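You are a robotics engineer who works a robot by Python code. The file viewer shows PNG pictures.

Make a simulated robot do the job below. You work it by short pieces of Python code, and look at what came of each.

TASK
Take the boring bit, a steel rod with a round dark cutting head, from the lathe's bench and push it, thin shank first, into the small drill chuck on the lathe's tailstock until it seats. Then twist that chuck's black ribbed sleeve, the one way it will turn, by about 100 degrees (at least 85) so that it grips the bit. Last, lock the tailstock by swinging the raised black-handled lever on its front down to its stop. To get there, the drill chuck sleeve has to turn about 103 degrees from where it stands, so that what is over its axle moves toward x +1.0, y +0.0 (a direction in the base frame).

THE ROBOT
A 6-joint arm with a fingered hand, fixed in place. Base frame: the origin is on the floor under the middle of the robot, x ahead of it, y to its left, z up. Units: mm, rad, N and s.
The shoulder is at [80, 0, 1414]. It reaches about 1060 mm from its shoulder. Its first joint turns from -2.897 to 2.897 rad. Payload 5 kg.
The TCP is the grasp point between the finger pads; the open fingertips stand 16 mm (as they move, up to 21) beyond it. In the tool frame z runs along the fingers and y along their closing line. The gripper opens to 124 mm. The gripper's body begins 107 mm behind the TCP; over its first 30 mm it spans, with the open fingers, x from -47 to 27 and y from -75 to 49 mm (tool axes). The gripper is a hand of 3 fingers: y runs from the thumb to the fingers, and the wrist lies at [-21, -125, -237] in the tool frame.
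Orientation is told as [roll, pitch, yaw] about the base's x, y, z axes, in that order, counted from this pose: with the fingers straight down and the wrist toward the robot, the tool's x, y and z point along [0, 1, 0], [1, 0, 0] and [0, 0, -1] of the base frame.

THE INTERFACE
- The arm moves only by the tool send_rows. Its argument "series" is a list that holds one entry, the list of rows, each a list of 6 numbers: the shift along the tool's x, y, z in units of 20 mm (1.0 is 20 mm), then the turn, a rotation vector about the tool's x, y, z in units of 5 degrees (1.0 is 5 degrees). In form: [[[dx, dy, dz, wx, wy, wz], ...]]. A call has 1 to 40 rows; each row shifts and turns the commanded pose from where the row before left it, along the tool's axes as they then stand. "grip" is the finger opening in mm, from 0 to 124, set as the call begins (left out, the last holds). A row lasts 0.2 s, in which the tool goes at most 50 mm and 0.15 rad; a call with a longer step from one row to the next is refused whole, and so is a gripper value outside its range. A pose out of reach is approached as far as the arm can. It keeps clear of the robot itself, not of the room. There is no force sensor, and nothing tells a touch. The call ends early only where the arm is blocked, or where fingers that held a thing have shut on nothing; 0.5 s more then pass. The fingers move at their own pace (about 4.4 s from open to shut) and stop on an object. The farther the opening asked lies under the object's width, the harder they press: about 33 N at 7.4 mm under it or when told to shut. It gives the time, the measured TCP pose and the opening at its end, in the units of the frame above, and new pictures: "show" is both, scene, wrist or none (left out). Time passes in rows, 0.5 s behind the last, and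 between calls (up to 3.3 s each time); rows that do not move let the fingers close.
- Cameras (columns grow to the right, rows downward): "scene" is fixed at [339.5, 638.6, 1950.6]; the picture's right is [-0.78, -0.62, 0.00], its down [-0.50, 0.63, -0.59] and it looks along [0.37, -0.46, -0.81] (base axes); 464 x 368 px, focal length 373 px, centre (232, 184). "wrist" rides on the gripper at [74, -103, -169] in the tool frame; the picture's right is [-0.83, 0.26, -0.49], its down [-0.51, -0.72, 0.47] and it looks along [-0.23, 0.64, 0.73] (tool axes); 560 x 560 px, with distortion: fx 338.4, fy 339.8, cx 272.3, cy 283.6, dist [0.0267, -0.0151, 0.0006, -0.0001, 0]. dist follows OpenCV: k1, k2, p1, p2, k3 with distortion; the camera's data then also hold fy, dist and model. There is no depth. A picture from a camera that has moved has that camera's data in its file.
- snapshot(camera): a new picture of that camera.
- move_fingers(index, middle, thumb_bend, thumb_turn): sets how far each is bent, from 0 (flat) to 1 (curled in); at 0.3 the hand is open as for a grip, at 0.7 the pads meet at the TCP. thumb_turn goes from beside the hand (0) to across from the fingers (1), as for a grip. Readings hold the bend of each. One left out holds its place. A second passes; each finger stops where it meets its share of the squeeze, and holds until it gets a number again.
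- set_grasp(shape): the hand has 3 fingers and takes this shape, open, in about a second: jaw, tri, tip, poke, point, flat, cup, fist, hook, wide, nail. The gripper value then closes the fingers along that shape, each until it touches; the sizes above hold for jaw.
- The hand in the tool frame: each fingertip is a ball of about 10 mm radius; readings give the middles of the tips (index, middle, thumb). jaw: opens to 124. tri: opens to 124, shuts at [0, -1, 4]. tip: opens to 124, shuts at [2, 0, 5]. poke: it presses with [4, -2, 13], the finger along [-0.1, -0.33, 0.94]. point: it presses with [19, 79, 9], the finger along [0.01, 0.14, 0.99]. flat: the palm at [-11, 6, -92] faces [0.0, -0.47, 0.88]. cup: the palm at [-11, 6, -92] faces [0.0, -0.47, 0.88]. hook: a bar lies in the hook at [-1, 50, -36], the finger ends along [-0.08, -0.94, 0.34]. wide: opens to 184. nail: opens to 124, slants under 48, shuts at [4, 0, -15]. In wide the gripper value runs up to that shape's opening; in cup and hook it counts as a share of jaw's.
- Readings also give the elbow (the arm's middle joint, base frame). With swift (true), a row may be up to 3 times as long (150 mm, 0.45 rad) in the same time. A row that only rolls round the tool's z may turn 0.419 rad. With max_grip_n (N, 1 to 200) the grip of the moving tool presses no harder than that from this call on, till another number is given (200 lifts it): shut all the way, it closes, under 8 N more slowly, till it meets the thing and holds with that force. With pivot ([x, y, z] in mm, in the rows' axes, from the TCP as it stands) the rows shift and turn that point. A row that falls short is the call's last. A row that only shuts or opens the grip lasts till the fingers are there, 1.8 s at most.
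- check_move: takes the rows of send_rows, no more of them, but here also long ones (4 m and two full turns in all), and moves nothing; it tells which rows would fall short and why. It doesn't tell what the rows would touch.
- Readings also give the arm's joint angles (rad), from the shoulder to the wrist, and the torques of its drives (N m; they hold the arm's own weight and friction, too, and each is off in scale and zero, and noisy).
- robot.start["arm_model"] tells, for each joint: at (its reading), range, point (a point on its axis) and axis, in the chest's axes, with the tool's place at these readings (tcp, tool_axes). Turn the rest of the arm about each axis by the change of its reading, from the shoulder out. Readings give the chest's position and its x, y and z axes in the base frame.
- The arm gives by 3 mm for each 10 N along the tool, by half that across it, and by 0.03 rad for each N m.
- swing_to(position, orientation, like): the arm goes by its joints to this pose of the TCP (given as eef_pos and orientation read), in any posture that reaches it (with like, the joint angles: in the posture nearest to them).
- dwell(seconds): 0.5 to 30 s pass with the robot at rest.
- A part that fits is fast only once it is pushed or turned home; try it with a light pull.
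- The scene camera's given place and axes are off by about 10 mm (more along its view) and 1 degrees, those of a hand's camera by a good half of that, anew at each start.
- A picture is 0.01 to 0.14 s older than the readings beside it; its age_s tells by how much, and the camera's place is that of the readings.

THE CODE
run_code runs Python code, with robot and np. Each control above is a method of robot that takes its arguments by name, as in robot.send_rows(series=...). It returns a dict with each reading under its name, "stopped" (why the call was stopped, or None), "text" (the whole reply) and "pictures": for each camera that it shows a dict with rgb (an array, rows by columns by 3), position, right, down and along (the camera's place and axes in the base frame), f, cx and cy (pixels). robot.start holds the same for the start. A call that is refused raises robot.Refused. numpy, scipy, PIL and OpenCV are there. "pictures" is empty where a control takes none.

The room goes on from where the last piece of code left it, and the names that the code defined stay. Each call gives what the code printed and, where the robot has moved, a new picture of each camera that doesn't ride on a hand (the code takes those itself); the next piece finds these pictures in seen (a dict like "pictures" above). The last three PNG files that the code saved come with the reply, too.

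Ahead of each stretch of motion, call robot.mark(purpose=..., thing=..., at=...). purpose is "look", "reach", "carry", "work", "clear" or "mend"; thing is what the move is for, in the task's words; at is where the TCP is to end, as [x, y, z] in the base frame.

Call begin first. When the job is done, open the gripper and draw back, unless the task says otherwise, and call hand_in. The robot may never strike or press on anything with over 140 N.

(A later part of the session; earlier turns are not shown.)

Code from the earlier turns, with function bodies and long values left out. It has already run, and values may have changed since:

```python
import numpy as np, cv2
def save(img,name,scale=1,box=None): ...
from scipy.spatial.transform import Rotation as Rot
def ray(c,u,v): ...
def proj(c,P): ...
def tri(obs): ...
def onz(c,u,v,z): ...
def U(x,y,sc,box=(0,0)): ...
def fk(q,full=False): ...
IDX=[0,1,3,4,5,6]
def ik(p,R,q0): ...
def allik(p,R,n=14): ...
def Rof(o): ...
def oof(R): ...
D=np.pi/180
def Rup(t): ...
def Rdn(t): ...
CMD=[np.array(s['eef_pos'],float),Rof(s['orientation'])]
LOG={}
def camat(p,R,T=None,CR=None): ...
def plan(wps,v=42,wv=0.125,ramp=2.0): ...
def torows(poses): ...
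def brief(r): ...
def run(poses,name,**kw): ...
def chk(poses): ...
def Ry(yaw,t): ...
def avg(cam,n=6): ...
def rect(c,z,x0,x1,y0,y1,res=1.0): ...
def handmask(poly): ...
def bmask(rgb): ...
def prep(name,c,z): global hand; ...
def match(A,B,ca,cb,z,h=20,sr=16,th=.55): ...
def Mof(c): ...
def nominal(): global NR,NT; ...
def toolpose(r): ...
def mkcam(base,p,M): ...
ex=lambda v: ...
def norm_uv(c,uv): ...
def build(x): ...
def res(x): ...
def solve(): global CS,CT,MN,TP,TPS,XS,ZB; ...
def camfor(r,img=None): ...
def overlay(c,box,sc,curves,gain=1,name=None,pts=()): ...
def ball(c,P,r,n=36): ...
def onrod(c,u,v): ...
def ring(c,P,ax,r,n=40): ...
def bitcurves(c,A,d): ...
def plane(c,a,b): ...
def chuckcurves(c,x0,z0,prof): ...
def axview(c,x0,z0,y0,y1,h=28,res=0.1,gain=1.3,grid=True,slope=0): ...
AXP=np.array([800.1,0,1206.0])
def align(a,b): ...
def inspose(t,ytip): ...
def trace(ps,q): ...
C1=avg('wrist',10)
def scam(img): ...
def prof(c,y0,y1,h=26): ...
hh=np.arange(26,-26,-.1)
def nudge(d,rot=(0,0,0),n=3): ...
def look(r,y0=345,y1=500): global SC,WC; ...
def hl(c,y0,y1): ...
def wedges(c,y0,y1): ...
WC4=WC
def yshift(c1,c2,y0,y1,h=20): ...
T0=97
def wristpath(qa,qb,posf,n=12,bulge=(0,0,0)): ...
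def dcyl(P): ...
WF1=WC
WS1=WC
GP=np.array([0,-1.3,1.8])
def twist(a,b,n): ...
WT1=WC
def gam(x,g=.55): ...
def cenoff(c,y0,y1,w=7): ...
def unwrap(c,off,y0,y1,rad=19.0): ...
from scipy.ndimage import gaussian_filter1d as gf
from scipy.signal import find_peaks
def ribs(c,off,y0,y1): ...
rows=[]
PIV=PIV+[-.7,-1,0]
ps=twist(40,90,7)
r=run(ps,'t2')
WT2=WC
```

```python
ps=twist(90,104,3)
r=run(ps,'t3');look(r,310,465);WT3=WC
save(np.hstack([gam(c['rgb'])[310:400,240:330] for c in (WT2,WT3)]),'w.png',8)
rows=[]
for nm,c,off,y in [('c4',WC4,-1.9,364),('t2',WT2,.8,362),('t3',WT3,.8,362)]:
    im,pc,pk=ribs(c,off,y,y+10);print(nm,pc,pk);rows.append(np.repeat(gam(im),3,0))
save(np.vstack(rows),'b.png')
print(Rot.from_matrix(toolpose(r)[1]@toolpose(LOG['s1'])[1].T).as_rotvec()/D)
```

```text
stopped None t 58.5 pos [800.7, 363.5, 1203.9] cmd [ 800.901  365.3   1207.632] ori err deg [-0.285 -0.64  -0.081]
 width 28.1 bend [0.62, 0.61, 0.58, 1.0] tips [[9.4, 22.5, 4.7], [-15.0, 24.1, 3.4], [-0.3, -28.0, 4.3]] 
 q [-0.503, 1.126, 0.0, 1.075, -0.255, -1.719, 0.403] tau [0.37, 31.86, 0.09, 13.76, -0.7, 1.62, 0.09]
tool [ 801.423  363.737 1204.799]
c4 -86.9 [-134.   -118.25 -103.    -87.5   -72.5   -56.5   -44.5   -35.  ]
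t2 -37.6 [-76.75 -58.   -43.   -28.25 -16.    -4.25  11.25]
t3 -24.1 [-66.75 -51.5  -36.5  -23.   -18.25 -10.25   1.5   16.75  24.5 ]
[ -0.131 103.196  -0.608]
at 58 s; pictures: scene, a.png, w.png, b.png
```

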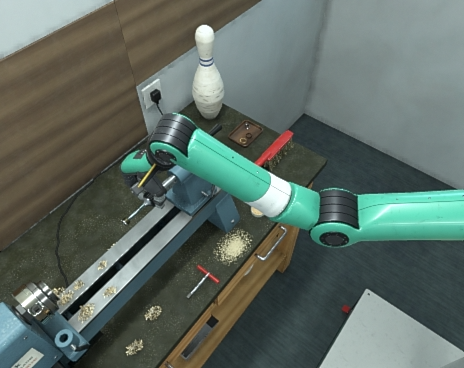

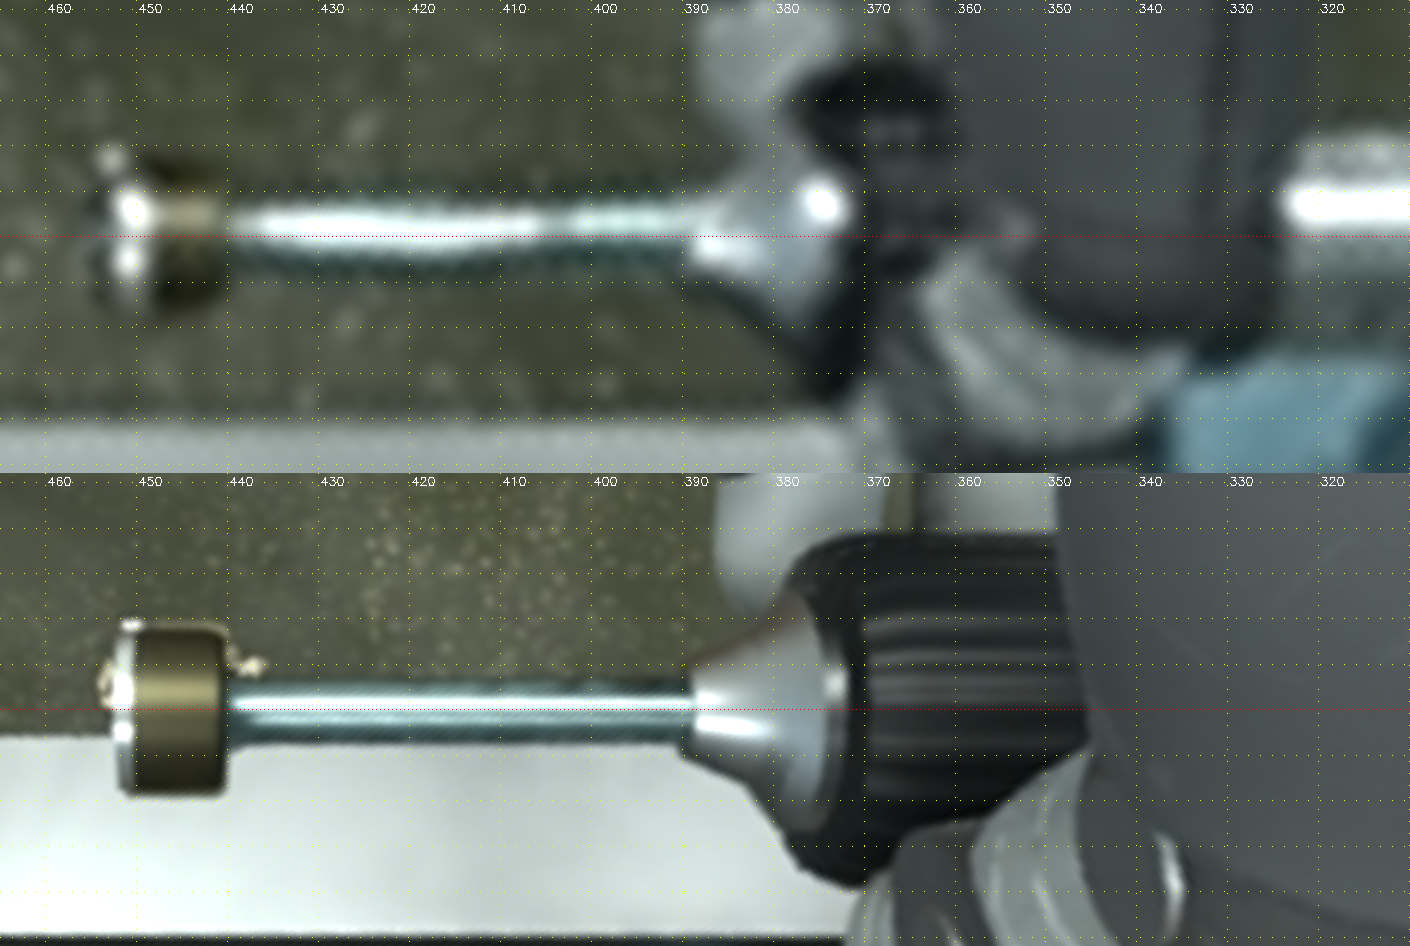

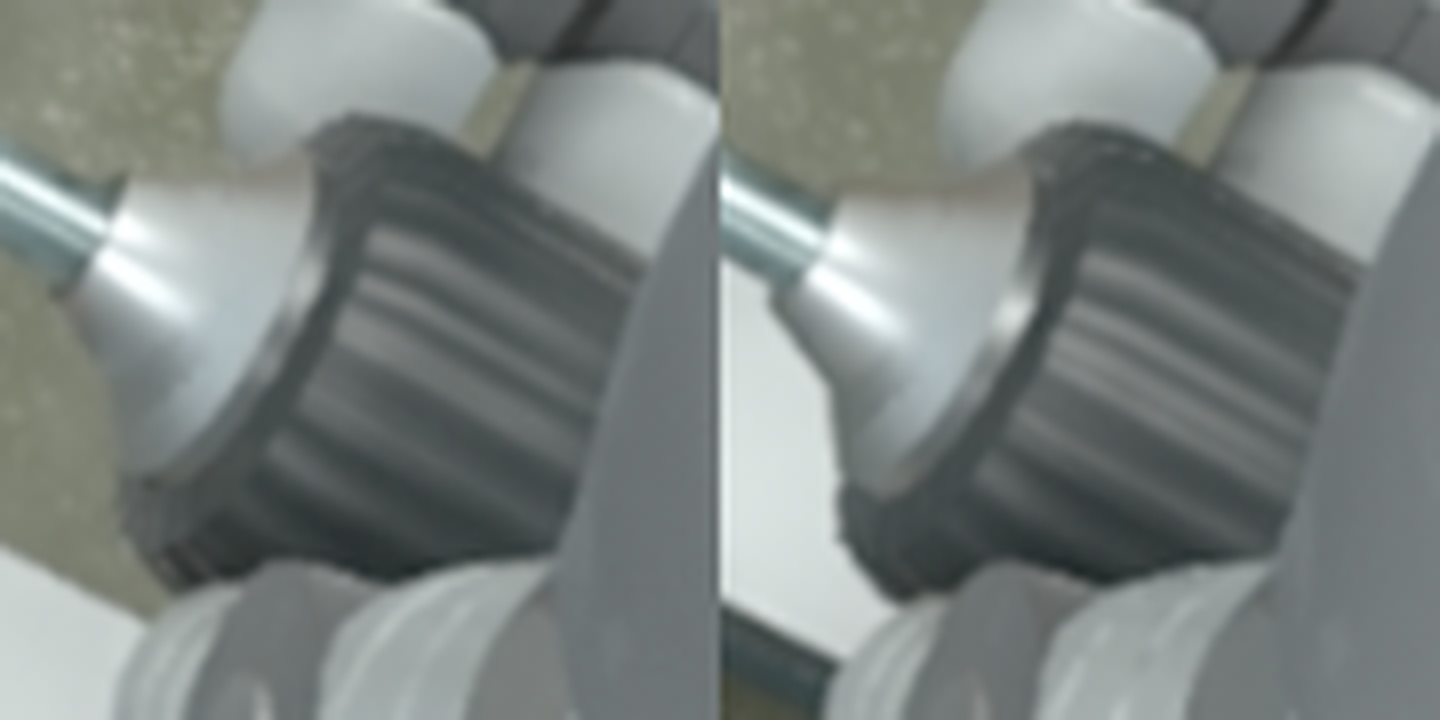

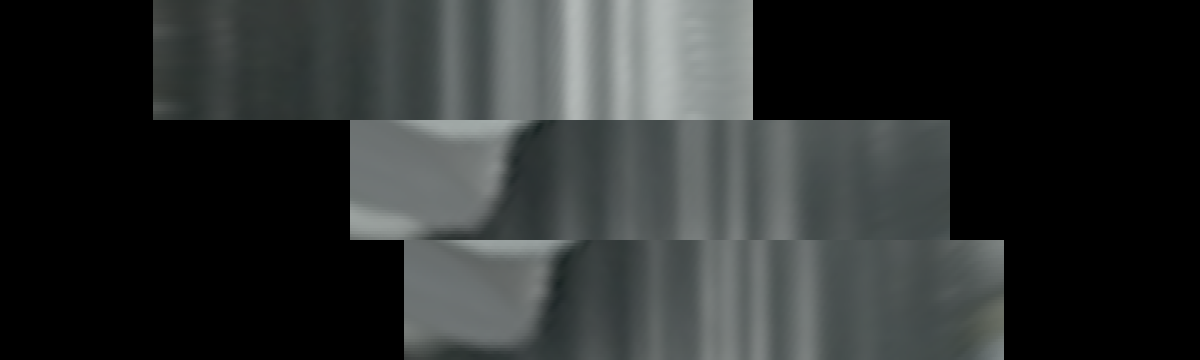

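```python
ps=twist(104,109,2)
r=run(ps,'t4');look(r,310,465);WT4=WC
save(np.hstack([gam(c['rgb'])[310:400,240:330] for c in (WT3,WT4)]),'w.png',8)
print(Rot.from_matrix(toolpose(r)[1]@toolpose(LOG['s1'])[1].T).as_rotvec()/D)
o=[gam(axview(c,AXP[0],AXP[2],350,398,h=26,res=.1,gain=1,grid=False)[0]) for c in (WT2,WT3,WT4)]
save(np.hstack(o),'b.png')
for nm,c in [('t2',WT2),('t3',WT3),('t4',WT4)]:
    pr=prof(c,352,362).mean(1);g=-np.gradient(pr);i=np.argmax(g[:120]);off=hh[i]-19.8
    im,pc,pk=ribs(c,off,362,372);print(nm,round(off,2),pc,pk)
```

```text
stopped None t 59.4 pos [801.3, 362.9, 1203.9] cmd [ 801.037  365.3   1207.494] ori err deg [-0.167 -0.999  0.206]
 width 28.0 bend [0.62, 0.62, 0.58, 1.0] tips [[8.0, 22.8, 5.0], [-14.8, 23.7, 3.7], [0.5, -29.3, 3.8]] 
 q [-0.489, 1.189, 0.0, 0.953, -0.211, -1.733, 0.405] tau [1.93, 33.73, -0.15, 13.63, -0.79, 2.05, 0.05]
tool [ 802.307  363.239 1203.558]
[ -0.403 107.869  -0.295]
t2 0.8 -37.6 [-76.75 -58.   -43.   -28.25 -16.    -4.25  11.25]
t3 -0.4 -24.1 [-61.75 -47.25 -32.75 -19.25 -14.5   -6.5    5.75  22.25]
t4 0.1 -19.4 [-57.   -46.25 -31.25 -17.5  -13.25  -5.     7.25  23.25]
at 59 s; pictures: scene, a.png, w.png, b.png
```

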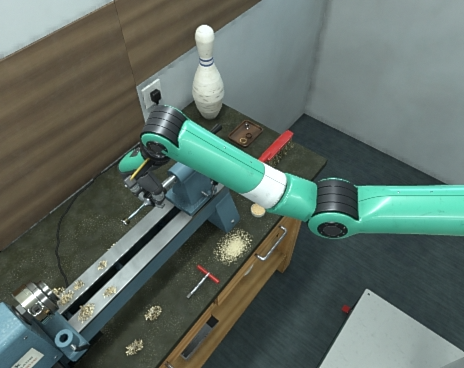

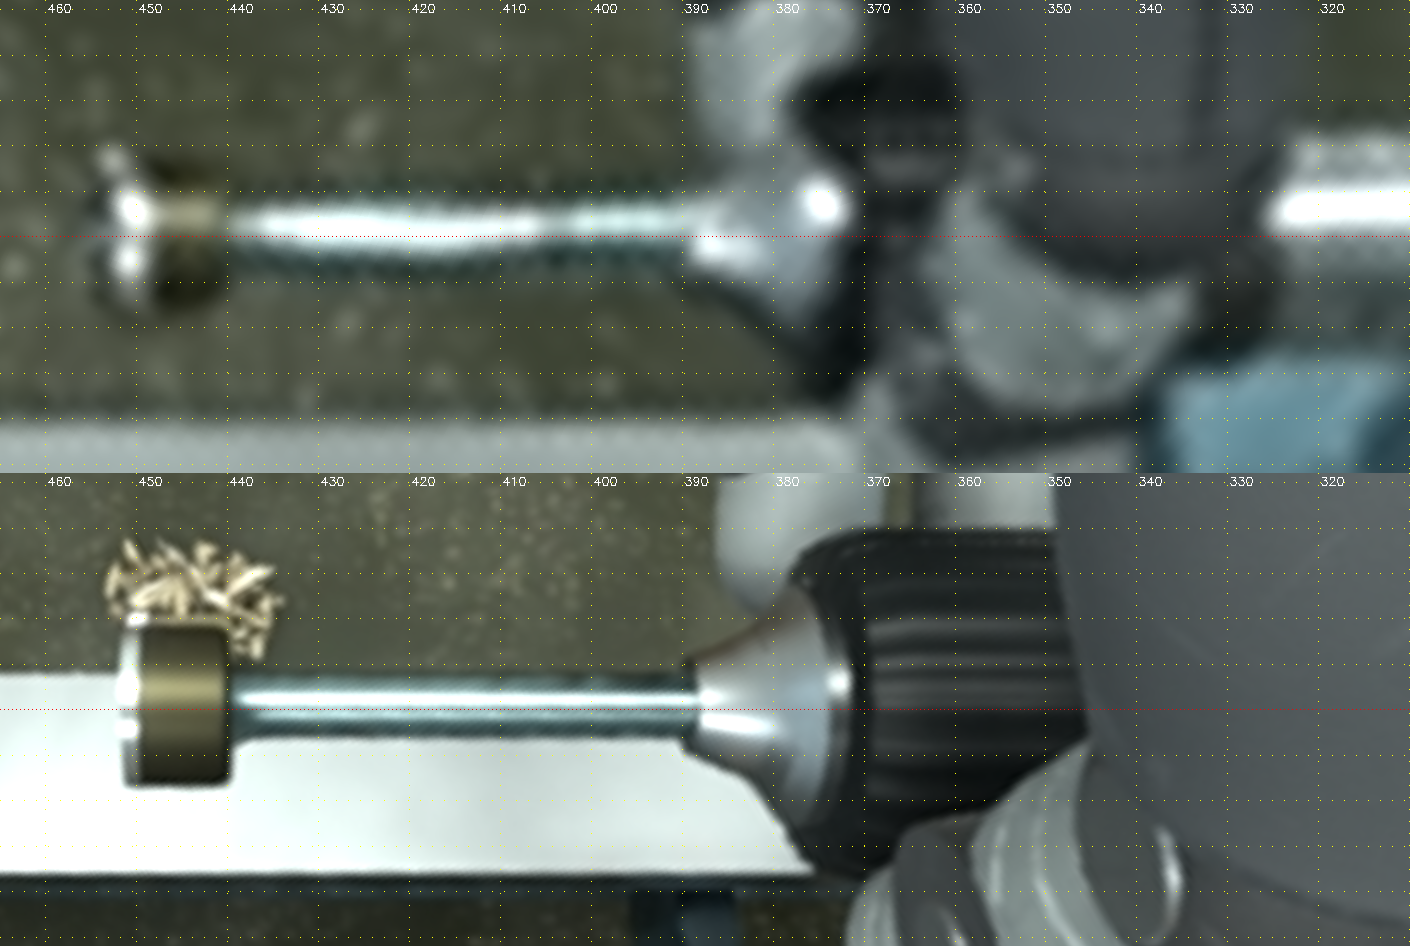

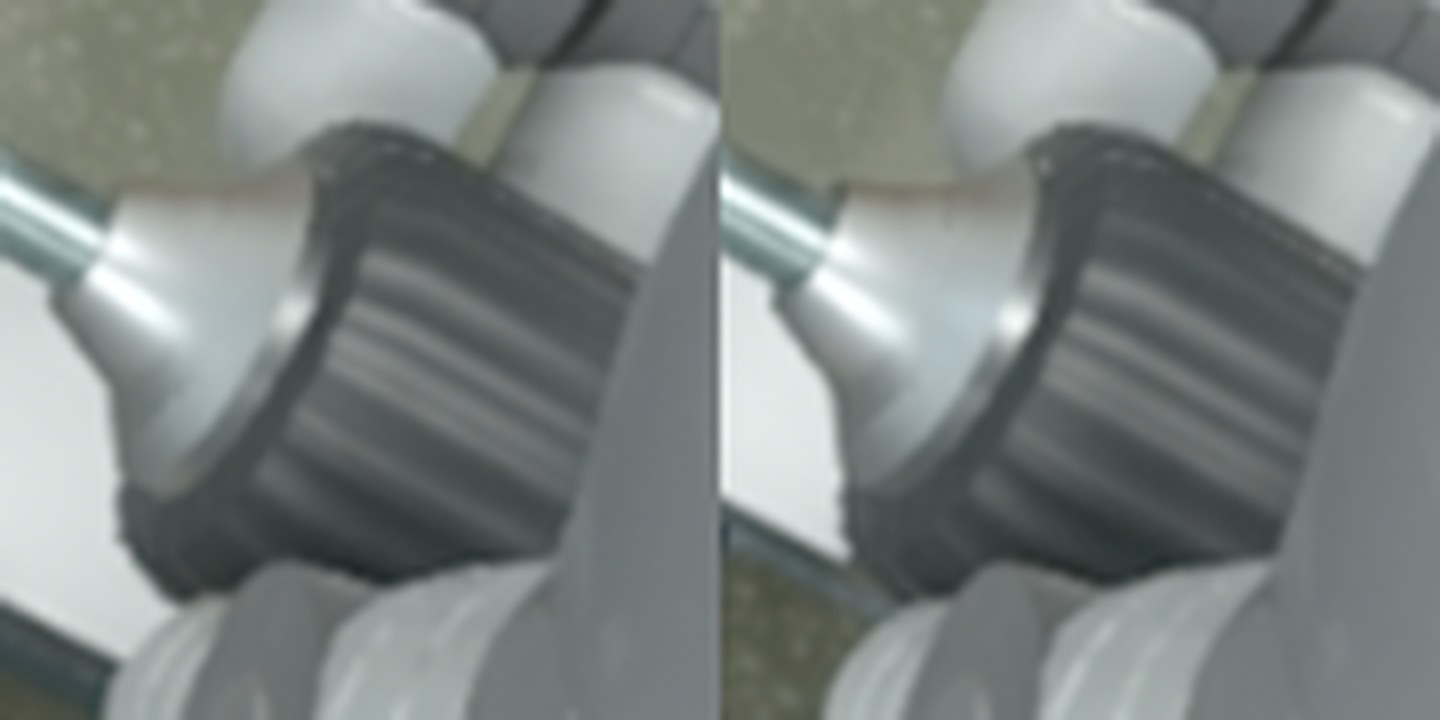

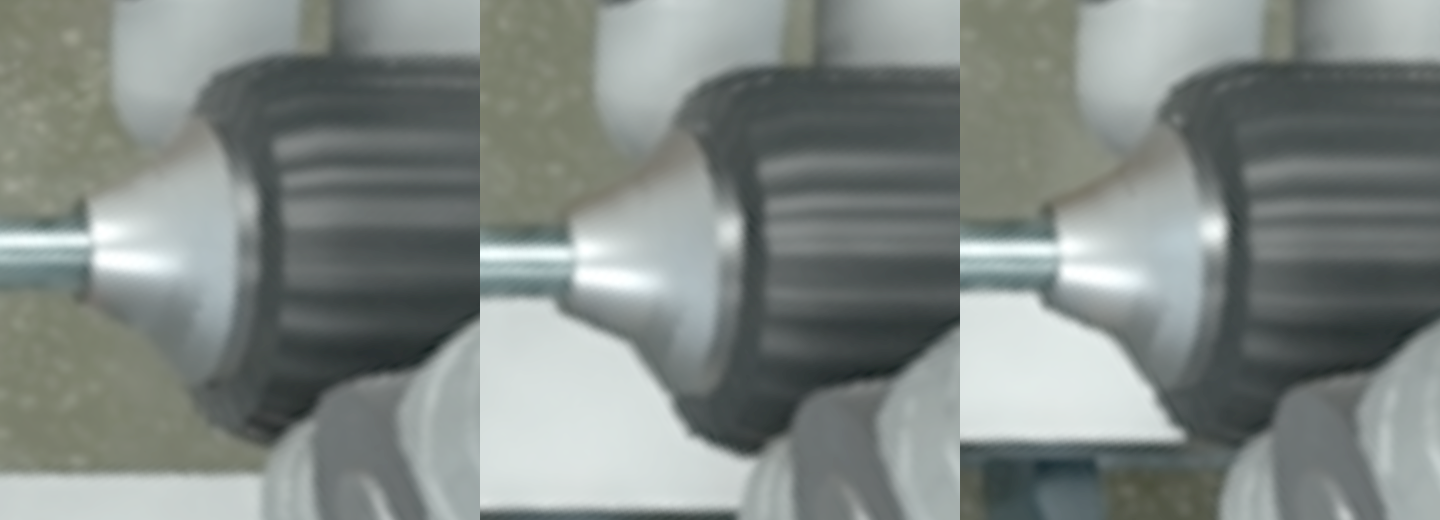

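```python
GR=np.array([0,-1.5,3.]);Rb=Rdn(20);pb=np.array([799,420.5,1206.])-Rb@GR
robot.mark(purpose='reach',thing='boring bit (to check that it is gripped)',at=pb.tolist())
ps=[tuple(CMD)]*4+plan([(pb,Rb)],v=14,wv=.14,ramp=1);chk(ps)
r=run(ps,'p0',grip=54)
look(r,310,465);SP0=SC;WP0=WC
save(WC['rgb'],'w.png',5,(170,250,370,450))
```

```text
9 every row is in reach
fingertips at the last pose, as now bent (base frame): [[824.0, 427.0, 1211.0], [823.0, 404.0, 1212.0], [774.0, 419.0, 1194.0]]
stopped None t 62.4 pos [801.4, 418.8, 1209.1] cmd [ 799.383  420.5   1209.332] ori err deg [-0.269 -0.111  0.131]
 width 54.4 bend [0.53, 0.53, 0.52, 1.0] tips [[9.2, 37.0, 5.3], [-15.6, 37.7, 5.1], [0.2, -38.0, 3.3]] 
 q [-0.651, 0.892, 0.0, 1.37, -0.545, -1.405, 0.489] tau [0.09, 27.31, -0.27, 11.67, -0.95, 2.51, 0.13]
tool [ 800.904  418.78  1208.854]
at 62 s; pictures: scene, a.png, w.png
```

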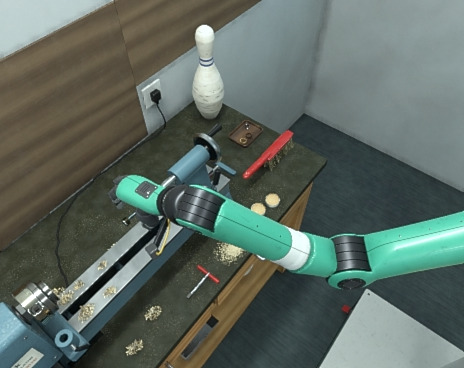

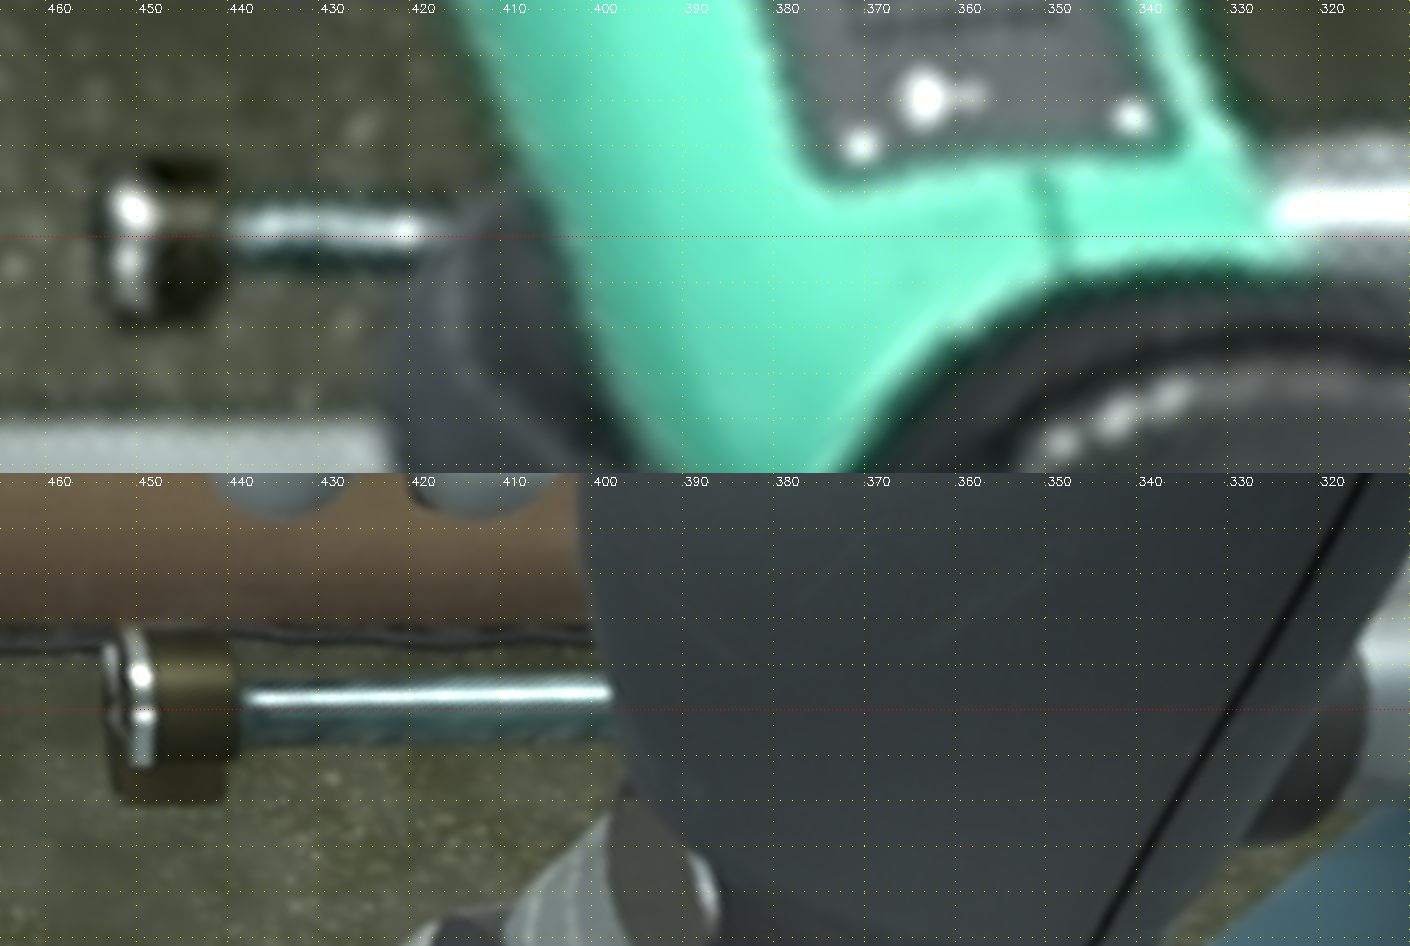

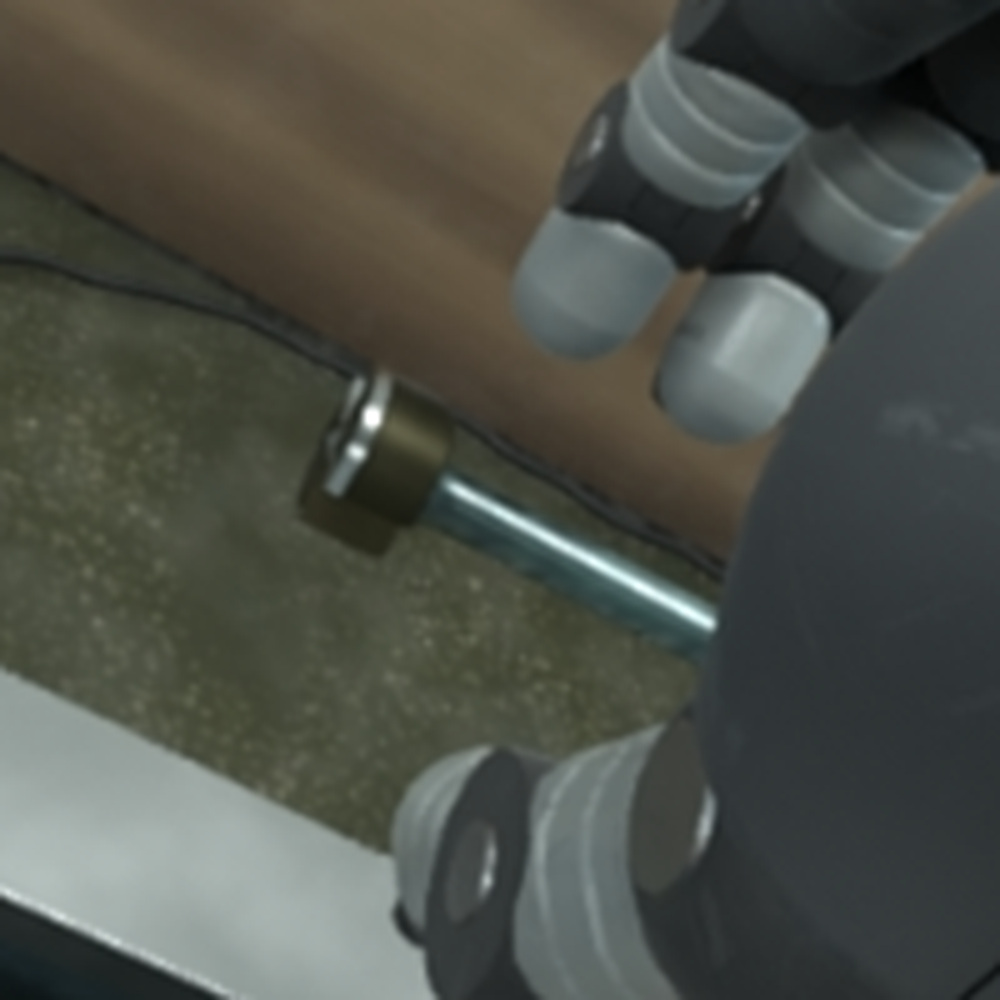

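```python
robot.mark(purpose='work',thing='boring bit (light pull)',at=(pb+[0,2.5,0]).tolist())
r=run([tuple(CMD)]*12,'p1',grip=0,max_grip_n=5)
if r['gripper_width']>9: r=run([tuple(CMD)]*6,'p1')
look(r,310,465);SP1=SC;WP1=WC
if r['gripper_width']<9:
    r=run([(pb+[0,d_,0],Rb) for d_ in (.9,1.7,2.5)],'p2')
    look(r,310,465);SP2=SC;WP2=WC
    print('head',yshift(SP0,SP1,440,460,10),yshift(SP1,SP2,440,460,10),'wheel',yshift(SP0,SP2,150,200))
    save(np.hstack([gam(c['rgb'],.8)[300:400,215:325] for c in (WP1,WP2)]),'w.png',7)
    save(np.vstack([axview(c,AXP[0],AXP[2],410,470,h=14,res=.08)[0] for c in (SP0,SP1,SP2)]),'b.png')
```

```text
stopped None t 67.0 pos [801.6, 418.8, 1209.4] cmd [ 799.383  420.5   1209.332] ori err deg [-0.377  0.061  0.035]
 width 0.1 bend [0.69, 0.7, 0.69, 1.0] tips [[8.7, 9.2, 5.4], [-16.0, 9.7, 6.3], [0.6, -15.4, 4.0]] 
 q [-0.651, 0.894, 0.0, 1.368, -0.543, -1.405, 0.487] tau [-1.03, 26.18, -0.2, 10.58, -0.65, 1.52, 0.04]
tool [ 801.01   418.676 1209.136]
stopped None t 68.1 pos [800.8, 420.1, 1208.8] cmd [ 799.383  423.    1209.332] ori err deg [-0.377  0.061  0.035]
 width 0.1 bend [0.69, 0.7, 0.68, 1.0] tips [[9.6, 9.0, 5.2], [-16.0, 9.7, 6.3], [0.6, -15.4, 4.0]] 
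 q [-0.653, 0.897, 0.0, 1.365, -0.545, -1.405, 0.489] tau [-3.14, 25.7, -0.28, 11.28, -0.22, 2.25, 0.17]
tool [ 800.433  420.045 1208.669]
head (np.float64(-0.1), 0.93) (np.float64(0.7), 0.91) wheel (np.float64(0.0), 1.0)
at 68 s; pictures: scene, a.png, w.png, b.png
```

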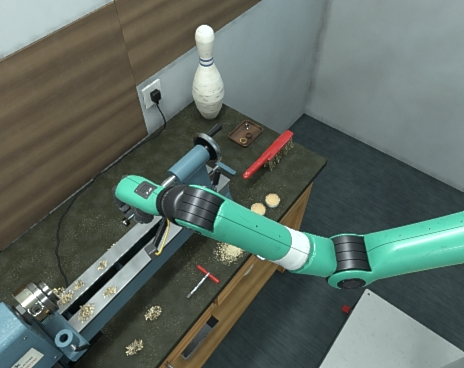

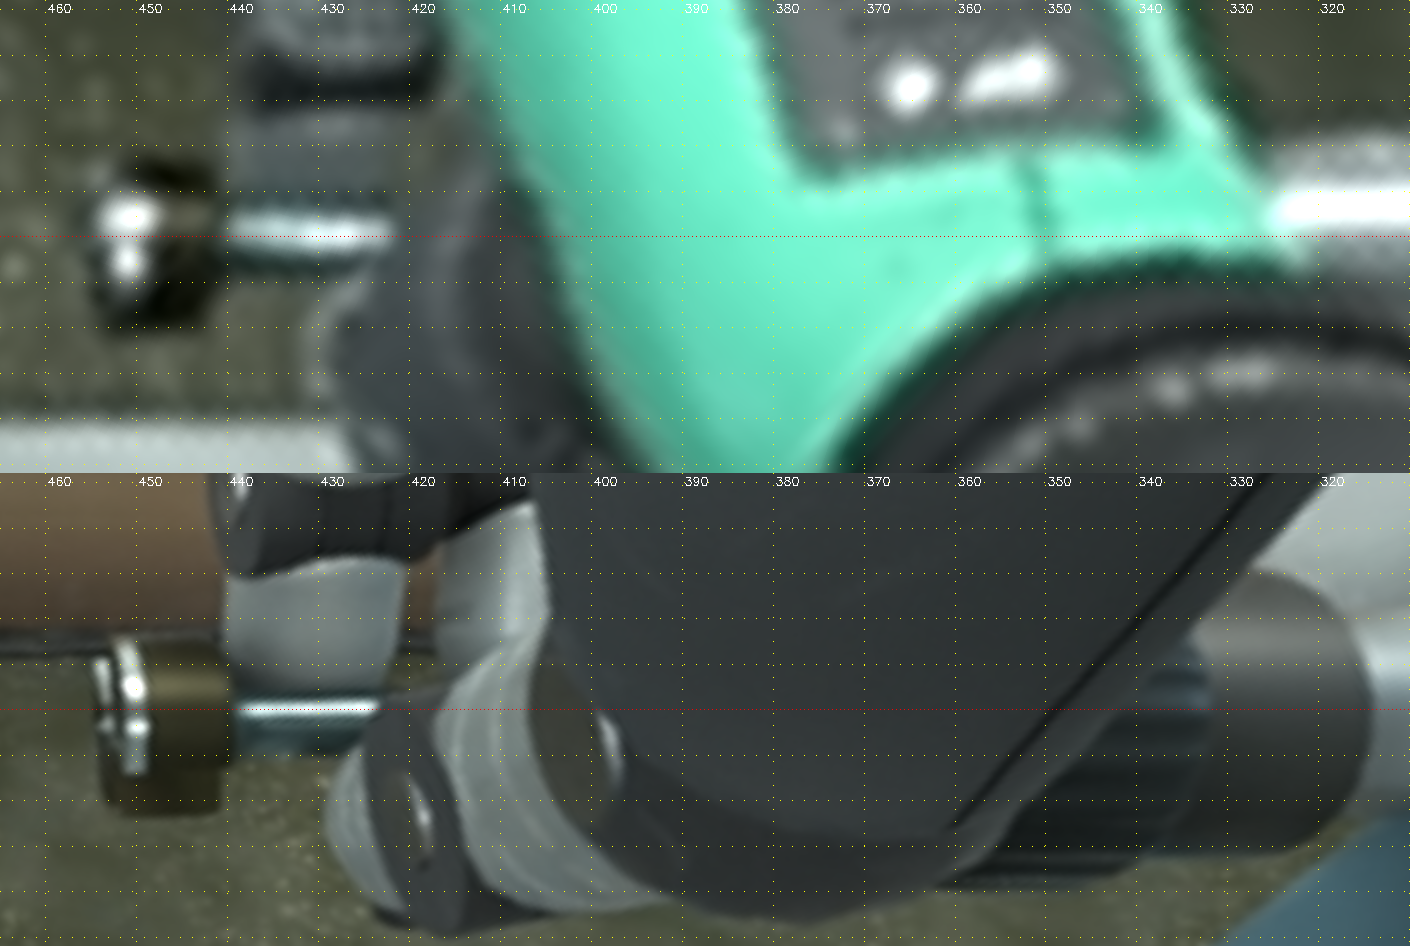

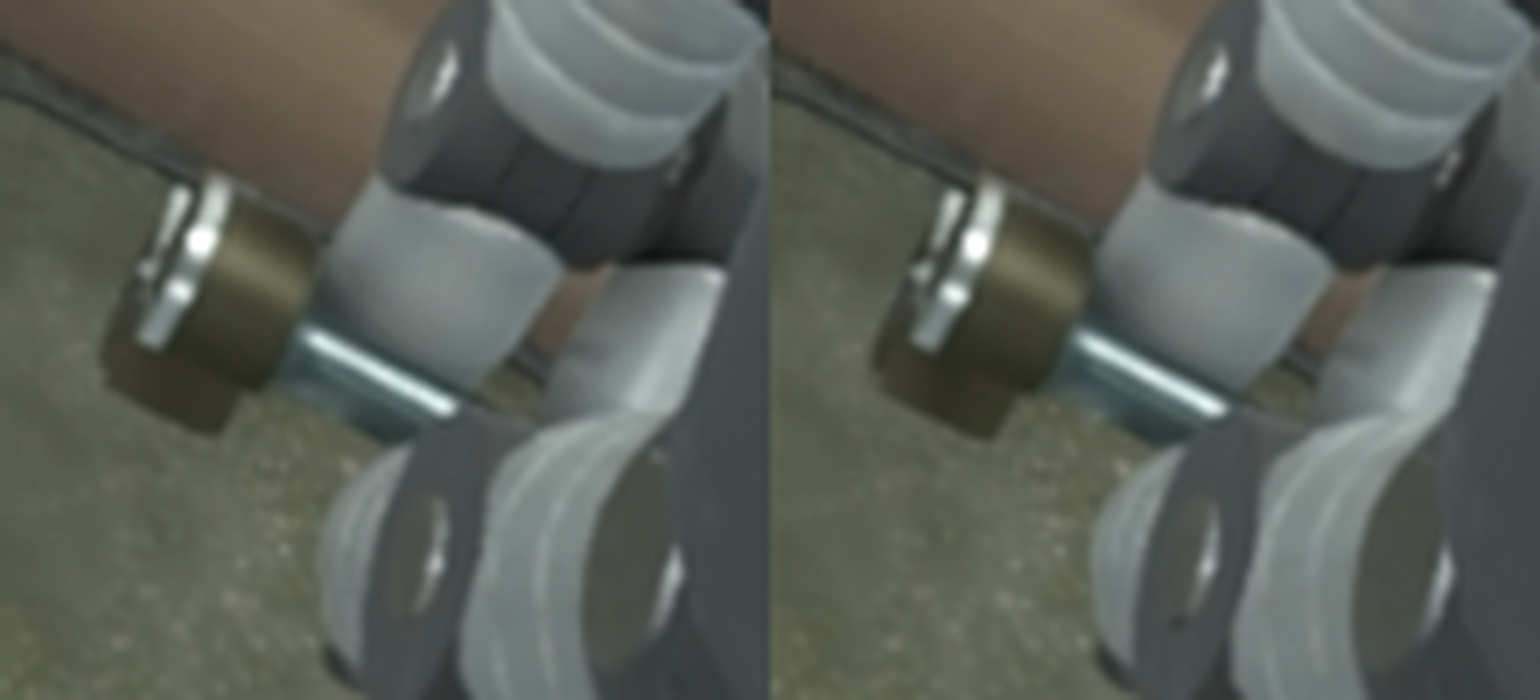

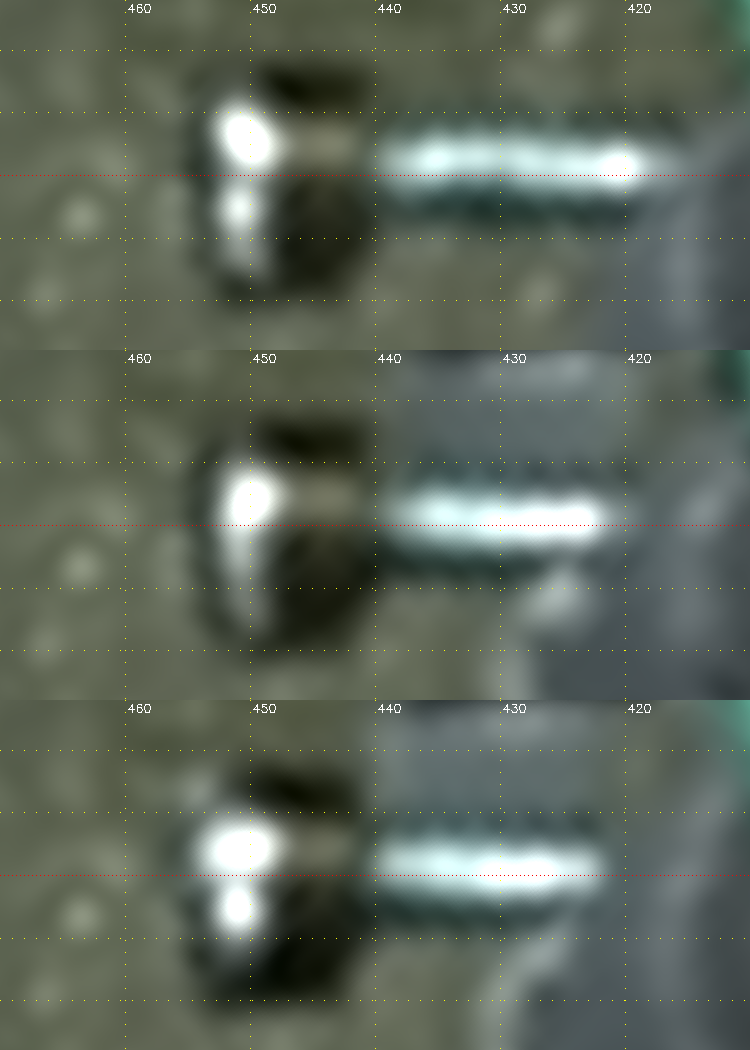

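```python
r=run([(pb+[0,d_,0],Rb) for d_ in (3.2,3.8)],'p3')
look(r,310,465);SP3=SC;WP3=WC
print('head',yshift(SP1,SP3,440,460,10),yshift(SP2,SP3,440,460,10),'wheel',yshift(SP0,SP3,150,200))
for a,b in ((WP1,WP2),(WP2,WP3)): print('wrist head',yshift(a,b,443,458,10),'body',yshift(a,b,305,325,12))
save(np.hstack([gam(c['rgb'],.8)[300:400,215:325] for c in (WP2,WP3)]),'w.png',7)
save(np.vstack([axview(c,AXP[0],AXP[2],410,470,h=14,res=.08)[0] for c in (SP1,SP2,SP3)]),'b.png')
def force(ra,rb):
    q=np.array(rb['joint angles']);J=np.array([(fk(q+1e-4*np.eye(7)[i])[0]-fk(q)[0])/1e-1 for i in IDX])
    return np.linalg.lstsq(J,(np.array(rb['joint torques'])-ra['joint torques'])[IDX],rcond=None)[0]
for k in ('p1','p2','p3'): print(k,force(LOG['p0'],LOG[k]))
for k in ('c4','c5'): print(k,force(LOG['o1'],LOG[k]))
```

```text
stopped None t 69.0 pos [800.6, 422.8, 1208.0] cmd [ 799.383  424.3   1209.332] ori err deg [-0.377  0.061  0.035]
 width 0.1 bend [0.69, 0.7, 0.68, 1.0] tips [[9.6, 9.0, 5.2], [-16.0, 9.7, 6.3], [0.6, -15.4, 4.0]] 
 q [-0.656, 0.899, 0.0, 1.361, -0.546, -1.403, 0.492] tau [-2.58, 26.26, 0.1, 10.93, -0.42, 2.13, 0.13]
tool [ 800.343  422.787 1208.518]
head (np.float64(3.2), 0.91) (np.float64(2.6), 0.88) wheel (np.float64(0.2), 1.0)
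wrist head (np.float64(1.0), 0.89) body (np.float64(0.0), 0.99)
wrist head (np.float64(2.7), 0.98) body (np.float64(1.0), 1.0)
p1 [-2.32   0.167 -1.366]
p2 [-3.787  2.17  -1.293]
p3 [-2.522  2.094 -1.195]
c4 [ 0.014 -3.942  1.113]
c5 [ -0.419 -11.09    0.661]
at 69 s; pictures: scene, a.png, w.png, b.png
```

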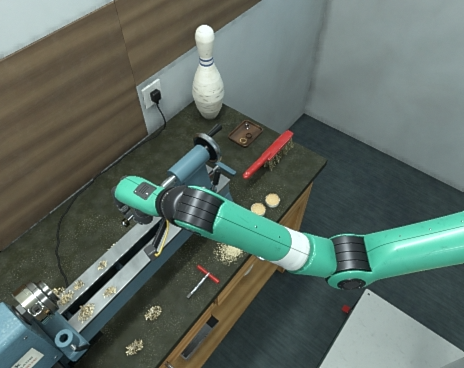

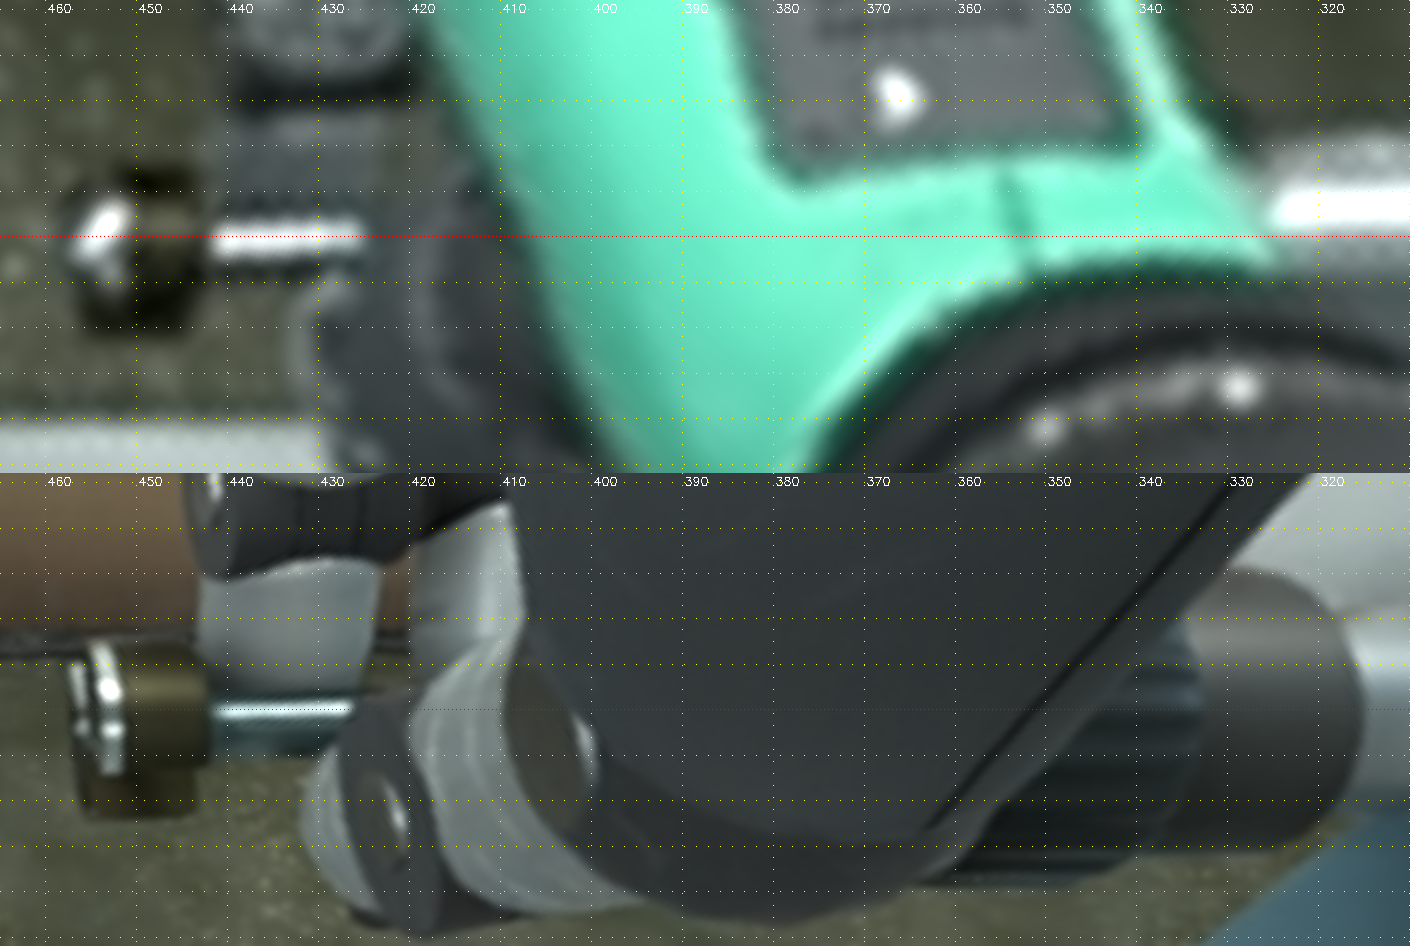

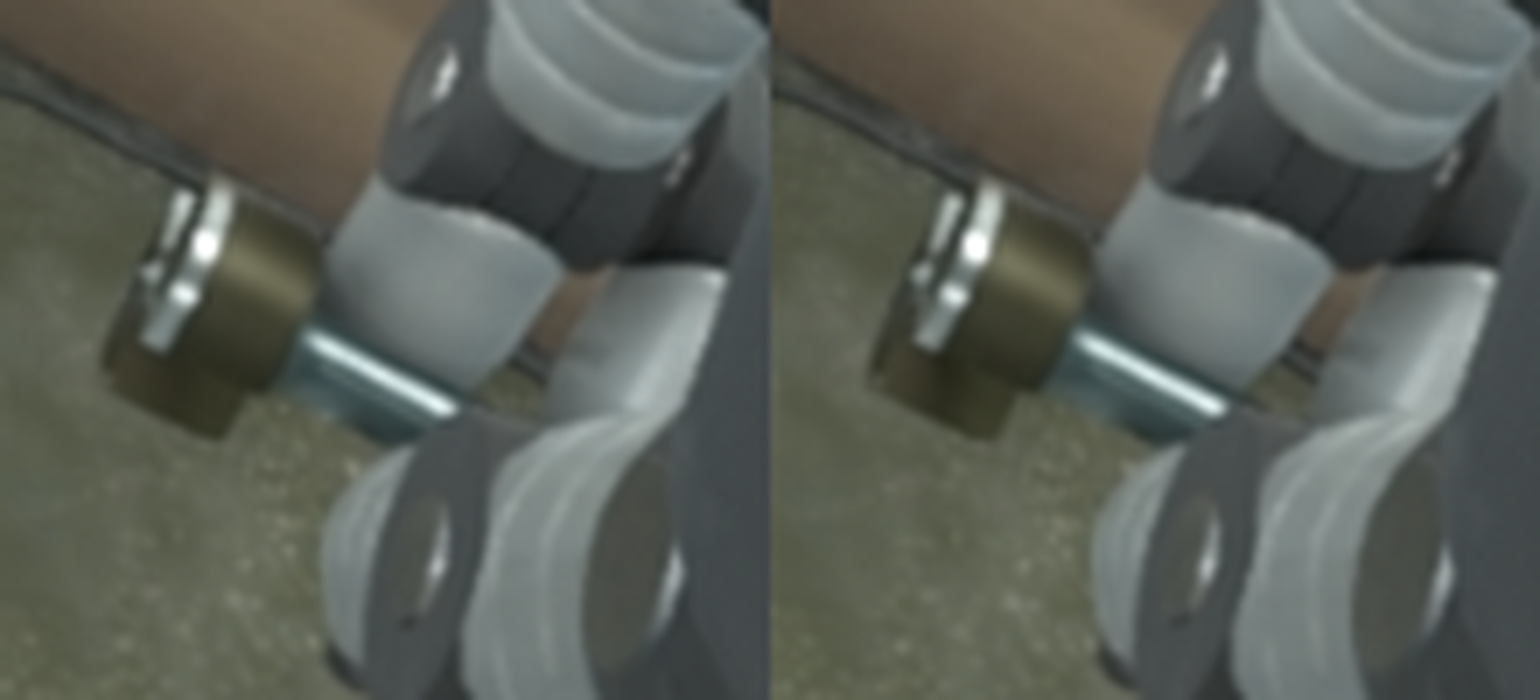

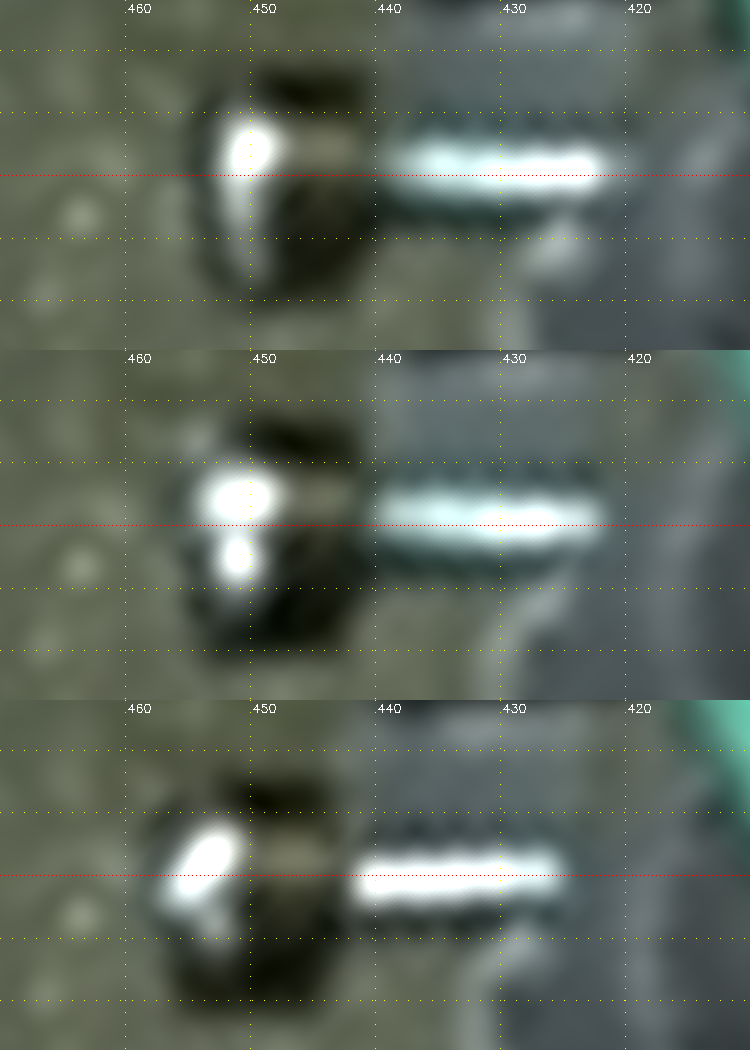

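```python
robot.mark(purpose='mend',thing='boring bit (press it home again)',at=(pb+[.8,-5,.3]).tolist())
ps=[(pb+[.8,3.8,.3],Rb)]+[(pb+[.8,d_,.3],Rb) for d_ in (2,0,-1.7,-3.4,-5)]
r=run(ps,'p4',grip=0,max_grip_n=20)
look(r,310,465);SP4=SC;WP4=WC
print('head',yshift(SP1,SP4,440,460,10),'wheel',yshift(SP0,SP4,150,200))
print('wrist head',yshift(WP1,WP4,443,458,10),'body',yshift(WP1,WP4,305,325,12))
print(force(LOG['p0'],LOG['p4']))
save(np.hstack([gam(c['rgb'],.8)[300:400,215:325] for c in (WP3,WP4)]),'w.png',7)
```

```text
stopped None t 70.6 pos [801.3, 416.7, 1208.8] cmd [ 800.183  415.5   1209.632] ori err deg [-0.054 -0.054  0.324]
 width 0.8 bend [0.7, 0.7, 0.68, 1.0] tips [[8.5, 8.0, 5.2], [-16.4, 9.4, 5.9], [1.6, -13.7, 3.3]] 
 q [-0.648, 0.888, 0.0, 1.381, -0.534, -1.405, 0.482] tau [6.82, 26.37, 0.12, 11.17, -2.96, 0.21, -0.28]
tool [ 801.032  416.756 1208.86 ]
head (np.float64(-0.5), 0.94) wheel (np.float64(-0.4), 1.0)
wrist head (np.float64(-1.1), 0.94) body (np.float64(-0.6), 1.0)
[ -1.681 -10.221   0.005]
at 71 s; pictures: scene, a.png, w.png
```

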